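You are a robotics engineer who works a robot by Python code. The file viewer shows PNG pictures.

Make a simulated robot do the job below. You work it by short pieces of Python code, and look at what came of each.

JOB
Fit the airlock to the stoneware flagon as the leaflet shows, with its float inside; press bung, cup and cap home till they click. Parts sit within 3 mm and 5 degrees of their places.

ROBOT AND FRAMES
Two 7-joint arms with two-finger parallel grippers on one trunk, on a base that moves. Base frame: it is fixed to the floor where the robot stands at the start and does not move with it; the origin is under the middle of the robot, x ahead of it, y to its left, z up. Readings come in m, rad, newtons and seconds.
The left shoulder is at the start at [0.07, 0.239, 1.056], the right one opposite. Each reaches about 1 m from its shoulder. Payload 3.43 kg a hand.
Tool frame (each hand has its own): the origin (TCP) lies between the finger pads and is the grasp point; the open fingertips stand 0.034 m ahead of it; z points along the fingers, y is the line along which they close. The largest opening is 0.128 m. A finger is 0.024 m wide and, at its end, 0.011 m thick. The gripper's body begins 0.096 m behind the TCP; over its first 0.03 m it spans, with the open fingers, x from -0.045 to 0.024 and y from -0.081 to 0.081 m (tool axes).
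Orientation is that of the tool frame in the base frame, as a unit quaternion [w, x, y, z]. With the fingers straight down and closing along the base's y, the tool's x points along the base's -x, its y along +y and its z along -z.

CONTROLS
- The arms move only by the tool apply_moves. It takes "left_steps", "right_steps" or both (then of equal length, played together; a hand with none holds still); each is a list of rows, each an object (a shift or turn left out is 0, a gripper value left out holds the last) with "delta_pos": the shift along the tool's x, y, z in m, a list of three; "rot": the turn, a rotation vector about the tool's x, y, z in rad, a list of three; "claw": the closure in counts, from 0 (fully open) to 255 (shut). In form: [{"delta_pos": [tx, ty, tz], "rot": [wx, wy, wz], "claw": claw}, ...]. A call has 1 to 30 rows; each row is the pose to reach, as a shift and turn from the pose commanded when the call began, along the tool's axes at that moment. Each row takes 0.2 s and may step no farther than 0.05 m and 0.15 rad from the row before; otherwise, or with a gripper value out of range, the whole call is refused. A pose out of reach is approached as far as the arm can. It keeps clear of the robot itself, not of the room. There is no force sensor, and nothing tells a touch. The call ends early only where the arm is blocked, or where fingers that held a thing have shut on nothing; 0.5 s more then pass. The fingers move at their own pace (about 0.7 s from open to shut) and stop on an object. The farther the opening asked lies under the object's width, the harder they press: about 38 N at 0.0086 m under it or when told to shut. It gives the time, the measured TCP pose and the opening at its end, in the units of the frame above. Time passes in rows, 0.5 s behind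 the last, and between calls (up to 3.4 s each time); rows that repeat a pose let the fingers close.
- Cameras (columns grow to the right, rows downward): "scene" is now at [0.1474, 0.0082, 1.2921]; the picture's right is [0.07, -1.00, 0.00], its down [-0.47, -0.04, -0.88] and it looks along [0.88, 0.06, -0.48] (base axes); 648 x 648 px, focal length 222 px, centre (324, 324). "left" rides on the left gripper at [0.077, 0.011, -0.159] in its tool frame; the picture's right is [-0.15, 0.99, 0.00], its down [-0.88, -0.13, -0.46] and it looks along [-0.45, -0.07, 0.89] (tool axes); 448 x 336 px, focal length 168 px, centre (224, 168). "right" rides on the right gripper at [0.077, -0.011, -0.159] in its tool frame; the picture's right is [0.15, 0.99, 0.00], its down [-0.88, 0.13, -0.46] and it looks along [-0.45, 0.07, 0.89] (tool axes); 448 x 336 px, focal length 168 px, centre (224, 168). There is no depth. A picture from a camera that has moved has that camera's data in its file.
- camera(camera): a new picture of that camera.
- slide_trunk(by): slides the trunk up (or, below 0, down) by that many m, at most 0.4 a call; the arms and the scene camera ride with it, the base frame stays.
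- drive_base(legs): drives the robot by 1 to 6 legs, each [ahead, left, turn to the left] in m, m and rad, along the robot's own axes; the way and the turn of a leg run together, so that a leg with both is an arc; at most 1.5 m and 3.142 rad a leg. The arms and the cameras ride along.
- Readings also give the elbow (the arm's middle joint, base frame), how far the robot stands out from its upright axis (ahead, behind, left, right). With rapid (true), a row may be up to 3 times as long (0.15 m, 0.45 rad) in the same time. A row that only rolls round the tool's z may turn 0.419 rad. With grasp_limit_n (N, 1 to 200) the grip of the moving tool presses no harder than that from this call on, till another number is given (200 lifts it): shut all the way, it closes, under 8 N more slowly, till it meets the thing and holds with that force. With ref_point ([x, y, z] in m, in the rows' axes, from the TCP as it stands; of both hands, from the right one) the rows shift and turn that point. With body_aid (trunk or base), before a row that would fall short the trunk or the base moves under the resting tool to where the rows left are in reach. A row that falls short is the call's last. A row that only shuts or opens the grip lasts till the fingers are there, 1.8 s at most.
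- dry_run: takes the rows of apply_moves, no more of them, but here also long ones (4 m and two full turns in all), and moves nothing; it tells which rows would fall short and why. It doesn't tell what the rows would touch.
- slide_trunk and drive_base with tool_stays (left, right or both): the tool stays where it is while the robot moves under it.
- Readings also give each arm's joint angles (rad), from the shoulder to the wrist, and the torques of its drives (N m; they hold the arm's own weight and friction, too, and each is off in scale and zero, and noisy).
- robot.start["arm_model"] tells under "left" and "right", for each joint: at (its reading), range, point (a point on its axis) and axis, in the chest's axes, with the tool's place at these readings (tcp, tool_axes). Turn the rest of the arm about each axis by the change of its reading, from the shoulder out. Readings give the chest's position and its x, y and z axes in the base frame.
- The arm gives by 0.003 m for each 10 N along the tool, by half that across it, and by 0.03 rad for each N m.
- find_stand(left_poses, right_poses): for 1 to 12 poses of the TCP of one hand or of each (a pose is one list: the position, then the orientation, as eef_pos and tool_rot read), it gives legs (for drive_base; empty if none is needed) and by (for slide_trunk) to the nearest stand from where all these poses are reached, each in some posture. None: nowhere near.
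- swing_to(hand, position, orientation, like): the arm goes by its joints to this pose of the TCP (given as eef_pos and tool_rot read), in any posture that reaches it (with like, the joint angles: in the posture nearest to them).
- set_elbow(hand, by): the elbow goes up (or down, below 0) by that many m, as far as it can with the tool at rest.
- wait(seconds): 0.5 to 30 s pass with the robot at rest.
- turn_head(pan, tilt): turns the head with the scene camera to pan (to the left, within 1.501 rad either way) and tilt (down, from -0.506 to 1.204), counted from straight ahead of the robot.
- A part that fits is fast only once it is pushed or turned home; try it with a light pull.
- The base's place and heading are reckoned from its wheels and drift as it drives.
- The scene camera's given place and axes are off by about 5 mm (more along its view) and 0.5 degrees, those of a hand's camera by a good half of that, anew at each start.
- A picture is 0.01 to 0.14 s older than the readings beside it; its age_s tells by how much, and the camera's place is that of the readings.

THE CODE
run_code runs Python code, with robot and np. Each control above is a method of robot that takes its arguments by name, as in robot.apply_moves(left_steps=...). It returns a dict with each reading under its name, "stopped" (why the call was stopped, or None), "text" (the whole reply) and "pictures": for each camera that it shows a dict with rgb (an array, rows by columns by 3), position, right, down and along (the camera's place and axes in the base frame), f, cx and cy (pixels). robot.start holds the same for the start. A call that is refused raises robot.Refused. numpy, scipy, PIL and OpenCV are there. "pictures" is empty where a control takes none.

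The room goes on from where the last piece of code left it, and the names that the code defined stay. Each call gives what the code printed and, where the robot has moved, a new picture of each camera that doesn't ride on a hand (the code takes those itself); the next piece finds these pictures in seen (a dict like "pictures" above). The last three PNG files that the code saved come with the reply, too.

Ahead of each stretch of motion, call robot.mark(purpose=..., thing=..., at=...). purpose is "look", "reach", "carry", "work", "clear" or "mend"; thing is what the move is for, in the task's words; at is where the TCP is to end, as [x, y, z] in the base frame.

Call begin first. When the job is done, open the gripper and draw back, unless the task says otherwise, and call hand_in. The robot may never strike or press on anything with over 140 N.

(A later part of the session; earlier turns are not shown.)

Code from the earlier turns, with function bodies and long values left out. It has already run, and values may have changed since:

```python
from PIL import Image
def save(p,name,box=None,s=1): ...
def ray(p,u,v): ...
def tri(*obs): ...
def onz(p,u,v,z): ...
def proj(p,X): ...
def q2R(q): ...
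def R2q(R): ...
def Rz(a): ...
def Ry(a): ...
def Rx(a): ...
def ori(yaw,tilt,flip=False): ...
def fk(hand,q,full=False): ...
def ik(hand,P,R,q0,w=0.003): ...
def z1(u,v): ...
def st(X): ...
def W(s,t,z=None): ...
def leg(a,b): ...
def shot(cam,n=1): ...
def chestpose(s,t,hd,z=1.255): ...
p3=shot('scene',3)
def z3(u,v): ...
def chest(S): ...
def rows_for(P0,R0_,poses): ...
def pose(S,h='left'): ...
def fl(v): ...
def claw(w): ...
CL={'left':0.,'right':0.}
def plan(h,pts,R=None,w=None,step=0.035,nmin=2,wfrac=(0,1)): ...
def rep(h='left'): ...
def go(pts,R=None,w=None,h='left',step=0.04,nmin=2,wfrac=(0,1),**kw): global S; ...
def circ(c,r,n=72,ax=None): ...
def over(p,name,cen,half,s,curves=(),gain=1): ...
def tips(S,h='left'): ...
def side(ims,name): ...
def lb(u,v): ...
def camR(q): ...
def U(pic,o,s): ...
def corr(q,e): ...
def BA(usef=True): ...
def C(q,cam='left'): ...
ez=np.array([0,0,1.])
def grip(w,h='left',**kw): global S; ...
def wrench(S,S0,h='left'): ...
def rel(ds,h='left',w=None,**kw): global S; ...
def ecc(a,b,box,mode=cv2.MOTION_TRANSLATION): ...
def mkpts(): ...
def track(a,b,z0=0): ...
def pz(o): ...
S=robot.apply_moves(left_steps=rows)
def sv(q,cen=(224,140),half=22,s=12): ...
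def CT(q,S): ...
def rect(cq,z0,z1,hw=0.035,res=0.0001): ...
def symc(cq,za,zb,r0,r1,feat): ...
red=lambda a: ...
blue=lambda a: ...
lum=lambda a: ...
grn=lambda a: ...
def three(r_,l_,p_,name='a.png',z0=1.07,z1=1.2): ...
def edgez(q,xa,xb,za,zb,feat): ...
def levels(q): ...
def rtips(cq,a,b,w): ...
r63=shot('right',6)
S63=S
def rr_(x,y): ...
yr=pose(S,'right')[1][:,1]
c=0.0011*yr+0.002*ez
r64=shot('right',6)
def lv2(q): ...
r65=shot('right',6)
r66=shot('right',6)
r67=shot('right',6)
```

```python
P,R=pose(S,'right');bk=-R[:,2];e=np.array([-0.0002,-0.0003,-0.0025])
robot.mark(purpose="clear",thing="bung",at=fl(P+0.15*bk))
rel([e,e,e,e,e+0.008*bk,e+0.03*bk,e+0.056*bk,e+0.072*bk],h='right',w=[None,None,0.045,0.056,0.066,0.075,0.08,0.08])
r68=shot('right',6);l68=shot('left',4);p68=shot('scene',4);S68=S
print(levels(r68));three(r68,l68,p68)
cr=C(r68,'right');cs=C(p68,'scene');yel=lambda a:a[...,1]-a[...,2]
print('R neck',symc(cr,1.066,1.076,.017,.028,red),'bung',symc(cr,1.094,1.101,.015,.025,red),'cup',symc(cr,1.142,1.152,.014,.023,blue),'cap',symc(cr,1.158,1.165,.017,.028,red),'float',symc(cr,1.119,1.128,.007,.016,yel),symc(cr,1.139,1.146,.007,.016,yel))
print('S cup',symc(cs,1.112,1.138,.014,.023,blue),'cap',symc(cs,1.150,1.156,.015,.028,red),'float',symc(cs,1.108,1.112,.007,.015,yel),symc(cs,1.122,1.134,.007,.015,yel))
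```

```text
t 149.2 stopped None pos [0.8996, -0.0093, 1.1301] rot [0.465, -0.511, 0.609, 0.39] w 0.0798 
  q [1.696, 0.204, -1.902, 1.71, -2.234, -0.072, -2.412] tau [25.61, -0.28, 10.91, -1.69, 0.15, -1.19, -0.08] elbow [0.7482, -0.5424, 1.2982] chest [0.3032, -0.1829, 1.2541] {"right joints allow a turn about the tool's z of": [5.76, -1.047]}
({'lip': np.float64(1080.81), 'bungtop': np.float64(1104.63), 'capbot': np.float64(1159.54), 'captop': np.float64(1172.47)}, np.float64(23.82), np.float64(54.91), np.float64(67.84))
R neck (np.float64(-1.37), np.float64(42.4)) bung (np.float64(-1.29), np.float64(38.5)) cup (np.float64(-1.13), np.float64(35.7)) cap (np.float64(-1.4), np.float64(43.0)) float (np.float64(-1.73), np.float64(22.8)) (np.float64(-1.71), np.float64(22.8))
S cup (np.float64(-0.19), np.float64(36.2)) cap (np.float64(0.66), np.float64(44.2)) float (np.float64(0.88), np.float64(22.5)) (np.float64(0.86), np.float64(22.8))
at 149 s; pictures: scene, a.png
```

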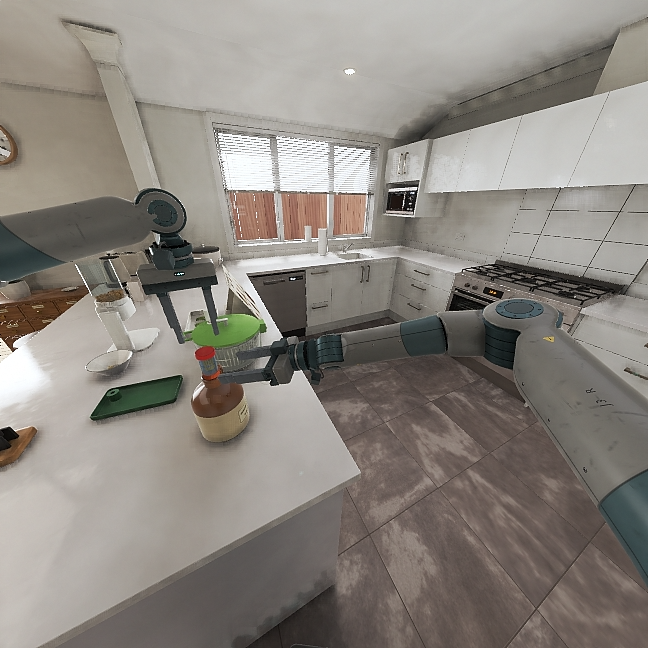

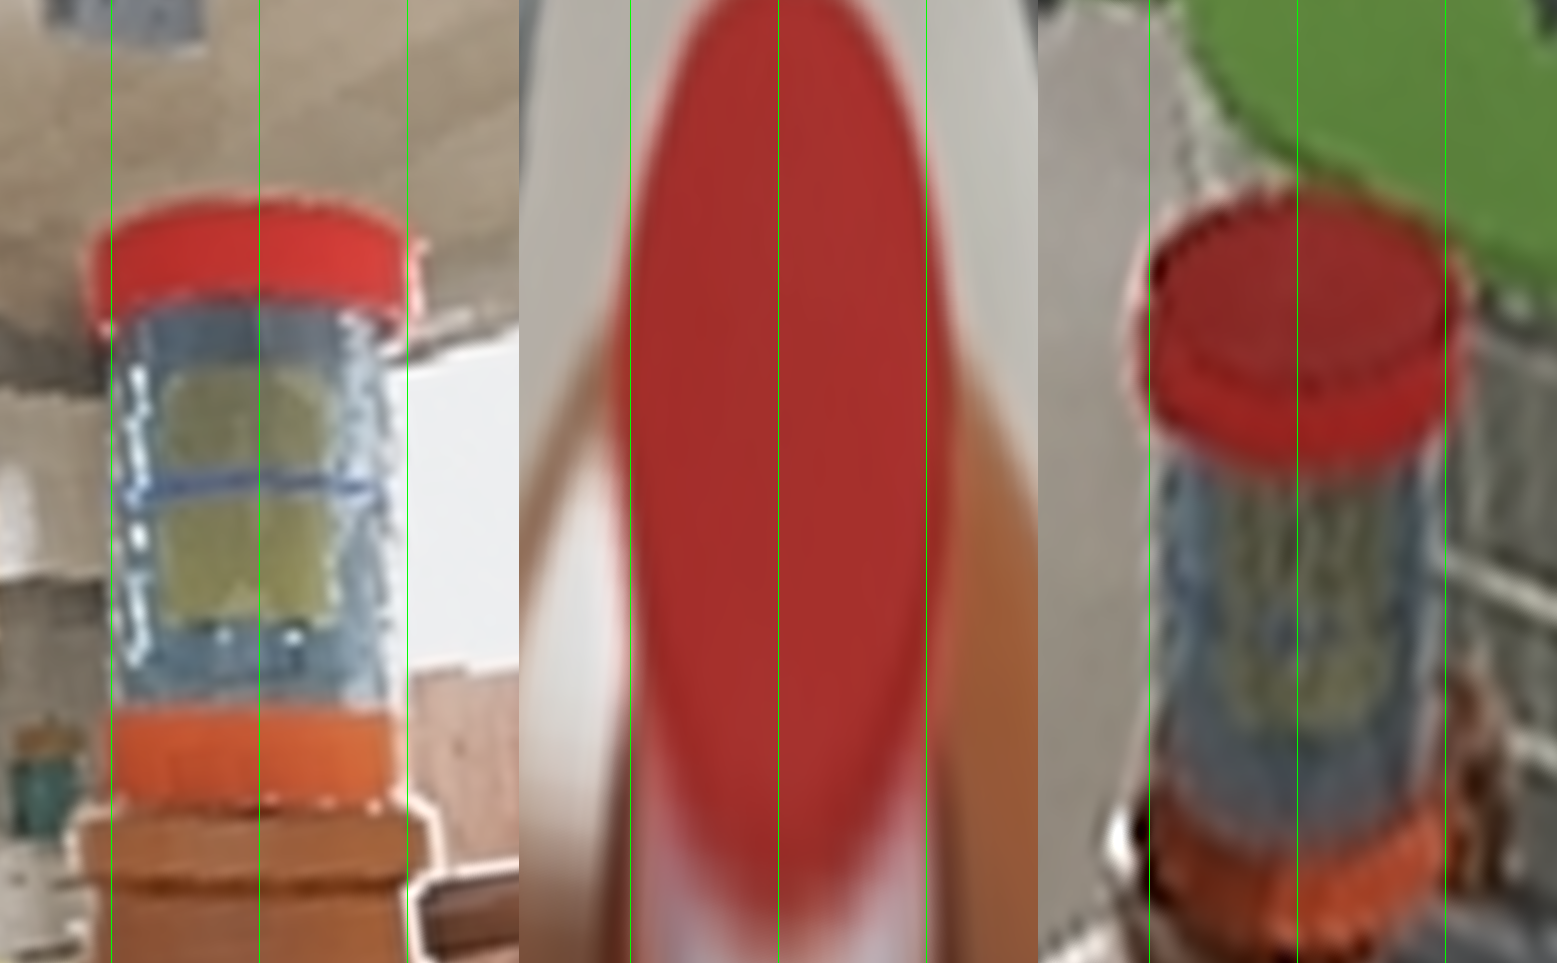

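```python
PL,RL=pose(S);PR,RR_=pose(S,'right')
dl=np.array([-0.05,0.13,0.06]);dr=-0.11*RR_[:,2]+0.02*ez
robot.mark(purpose="clear",thing="airlock",at=fl(PL+dl))
fs=(0.08,0.26,0.5,0.74,0.92,1)
Lr=[dict(delta_pos=fl(RL.T@np.r_[dl[:2]*f**1.5,dl[2]*f**0.7]),claw=int(CL['left']*(1-f))) for f in fs]
Rr=[dict(delta_pos=fl(RR_.T@(dr*f)),claw=int(CL['right']*(1-f))) for f in fs]
print(robot.dry_run(left_steps=Lr,right_steps=Rr)['text'])
S=robot.apply_moves(left_steps=Lr,right_steps=Rr);rep();rep('right')
r69=shot('right',5);p69=shot('scene',3);l69=shot('left',3)
Image.fromarray(r69['rgb']).rotate(180).crop((124,110,324,336)).resize((800,904),Image.LANCZOS).save('a.png')
side([over(p3,None,(150,360),140,3),over(p69,None,(150,360),140,3)],'b.png');print(levels(r69))
```

```text
every row is in reach
t 150.9 stopped None pos [0.8657, 0.2086, 1.2995] rot [0.028, -0.234, 0.972, 0.007] w 0.1276 
  q [2.361, 1.115, -1.854, 1.723, 1.918, -1.92, 1.216] tau [15.51, -10.48, 5.25, -2.13, -0.13, 0.02, 0.09] elbow [0.5999, 0.3942, 1.4044] chest [0.3027, -0.1829, 1.2545] {"left joints allow a turn about the tool's z of": [4.189, -1.745], "right joints allow a turn about the tool's z of": [5.76, -1.222]}
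t 150.9 stopped None pos [0.8794, -0.1126, 1.178] rot [0.464, -0.51, 0.608, 0.393] w 0.1279 
  q [1.888, 0.415, -2.042, 1.885, -2.241, -0.211, -2.335] tau [24.47, -1.3, 10.51, -2.52, 0.16, -1.15, -0.08] elbow [0.701, -0.627, 1.3675] chest [0.3027, -0.1829, 1.2545] {"left joints allow a turn about the tool's z of": [4.189, -1.745], "right joints allow a turn about the tool's z of": [5.76, -1.222]}
({'lip': np.float64(1080.44), 'bungtop': np.float64(1103.76), 'capbot': np.float64(1157.28), 'captop': np.float64(1169.91)}, np.float64(23.32), np.float64(53.52), np.float64(66.15))
at 151 s; pictures: scene, a.png, b.png
```

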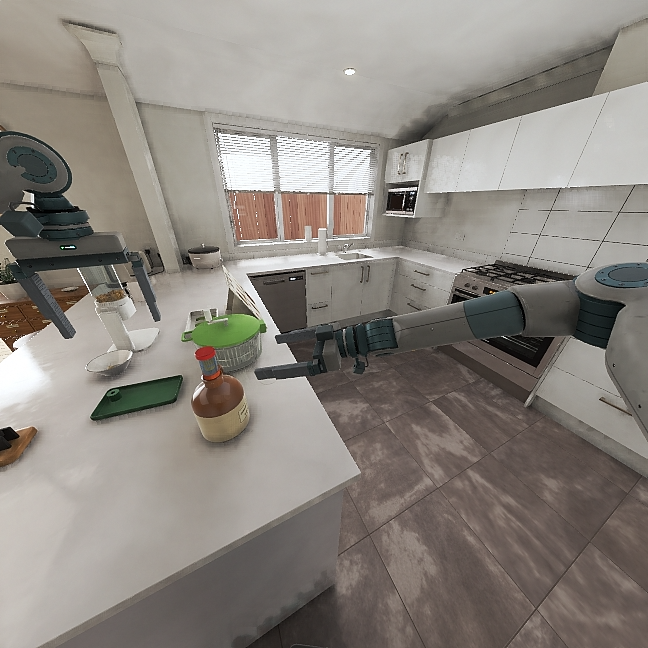

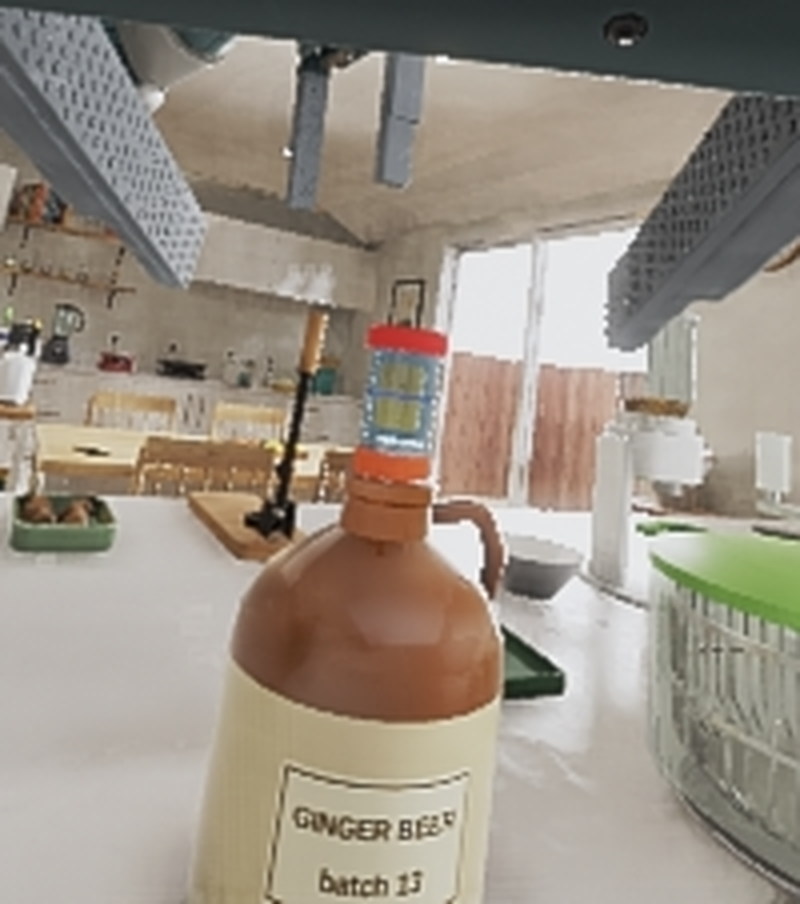

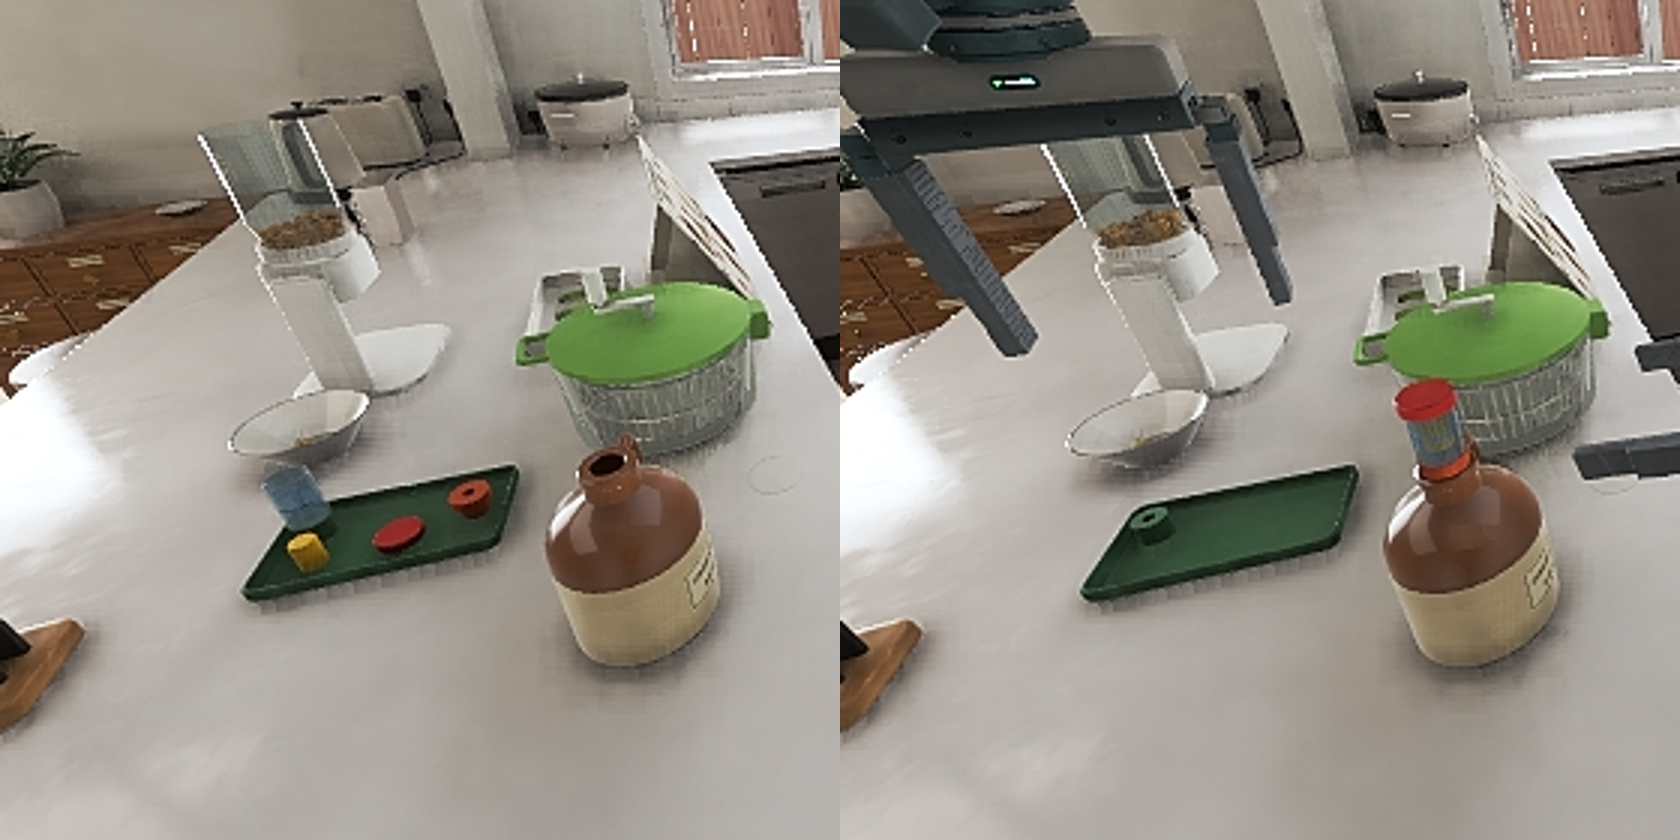

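Request:
hand_in()

```text
Handed in.
```

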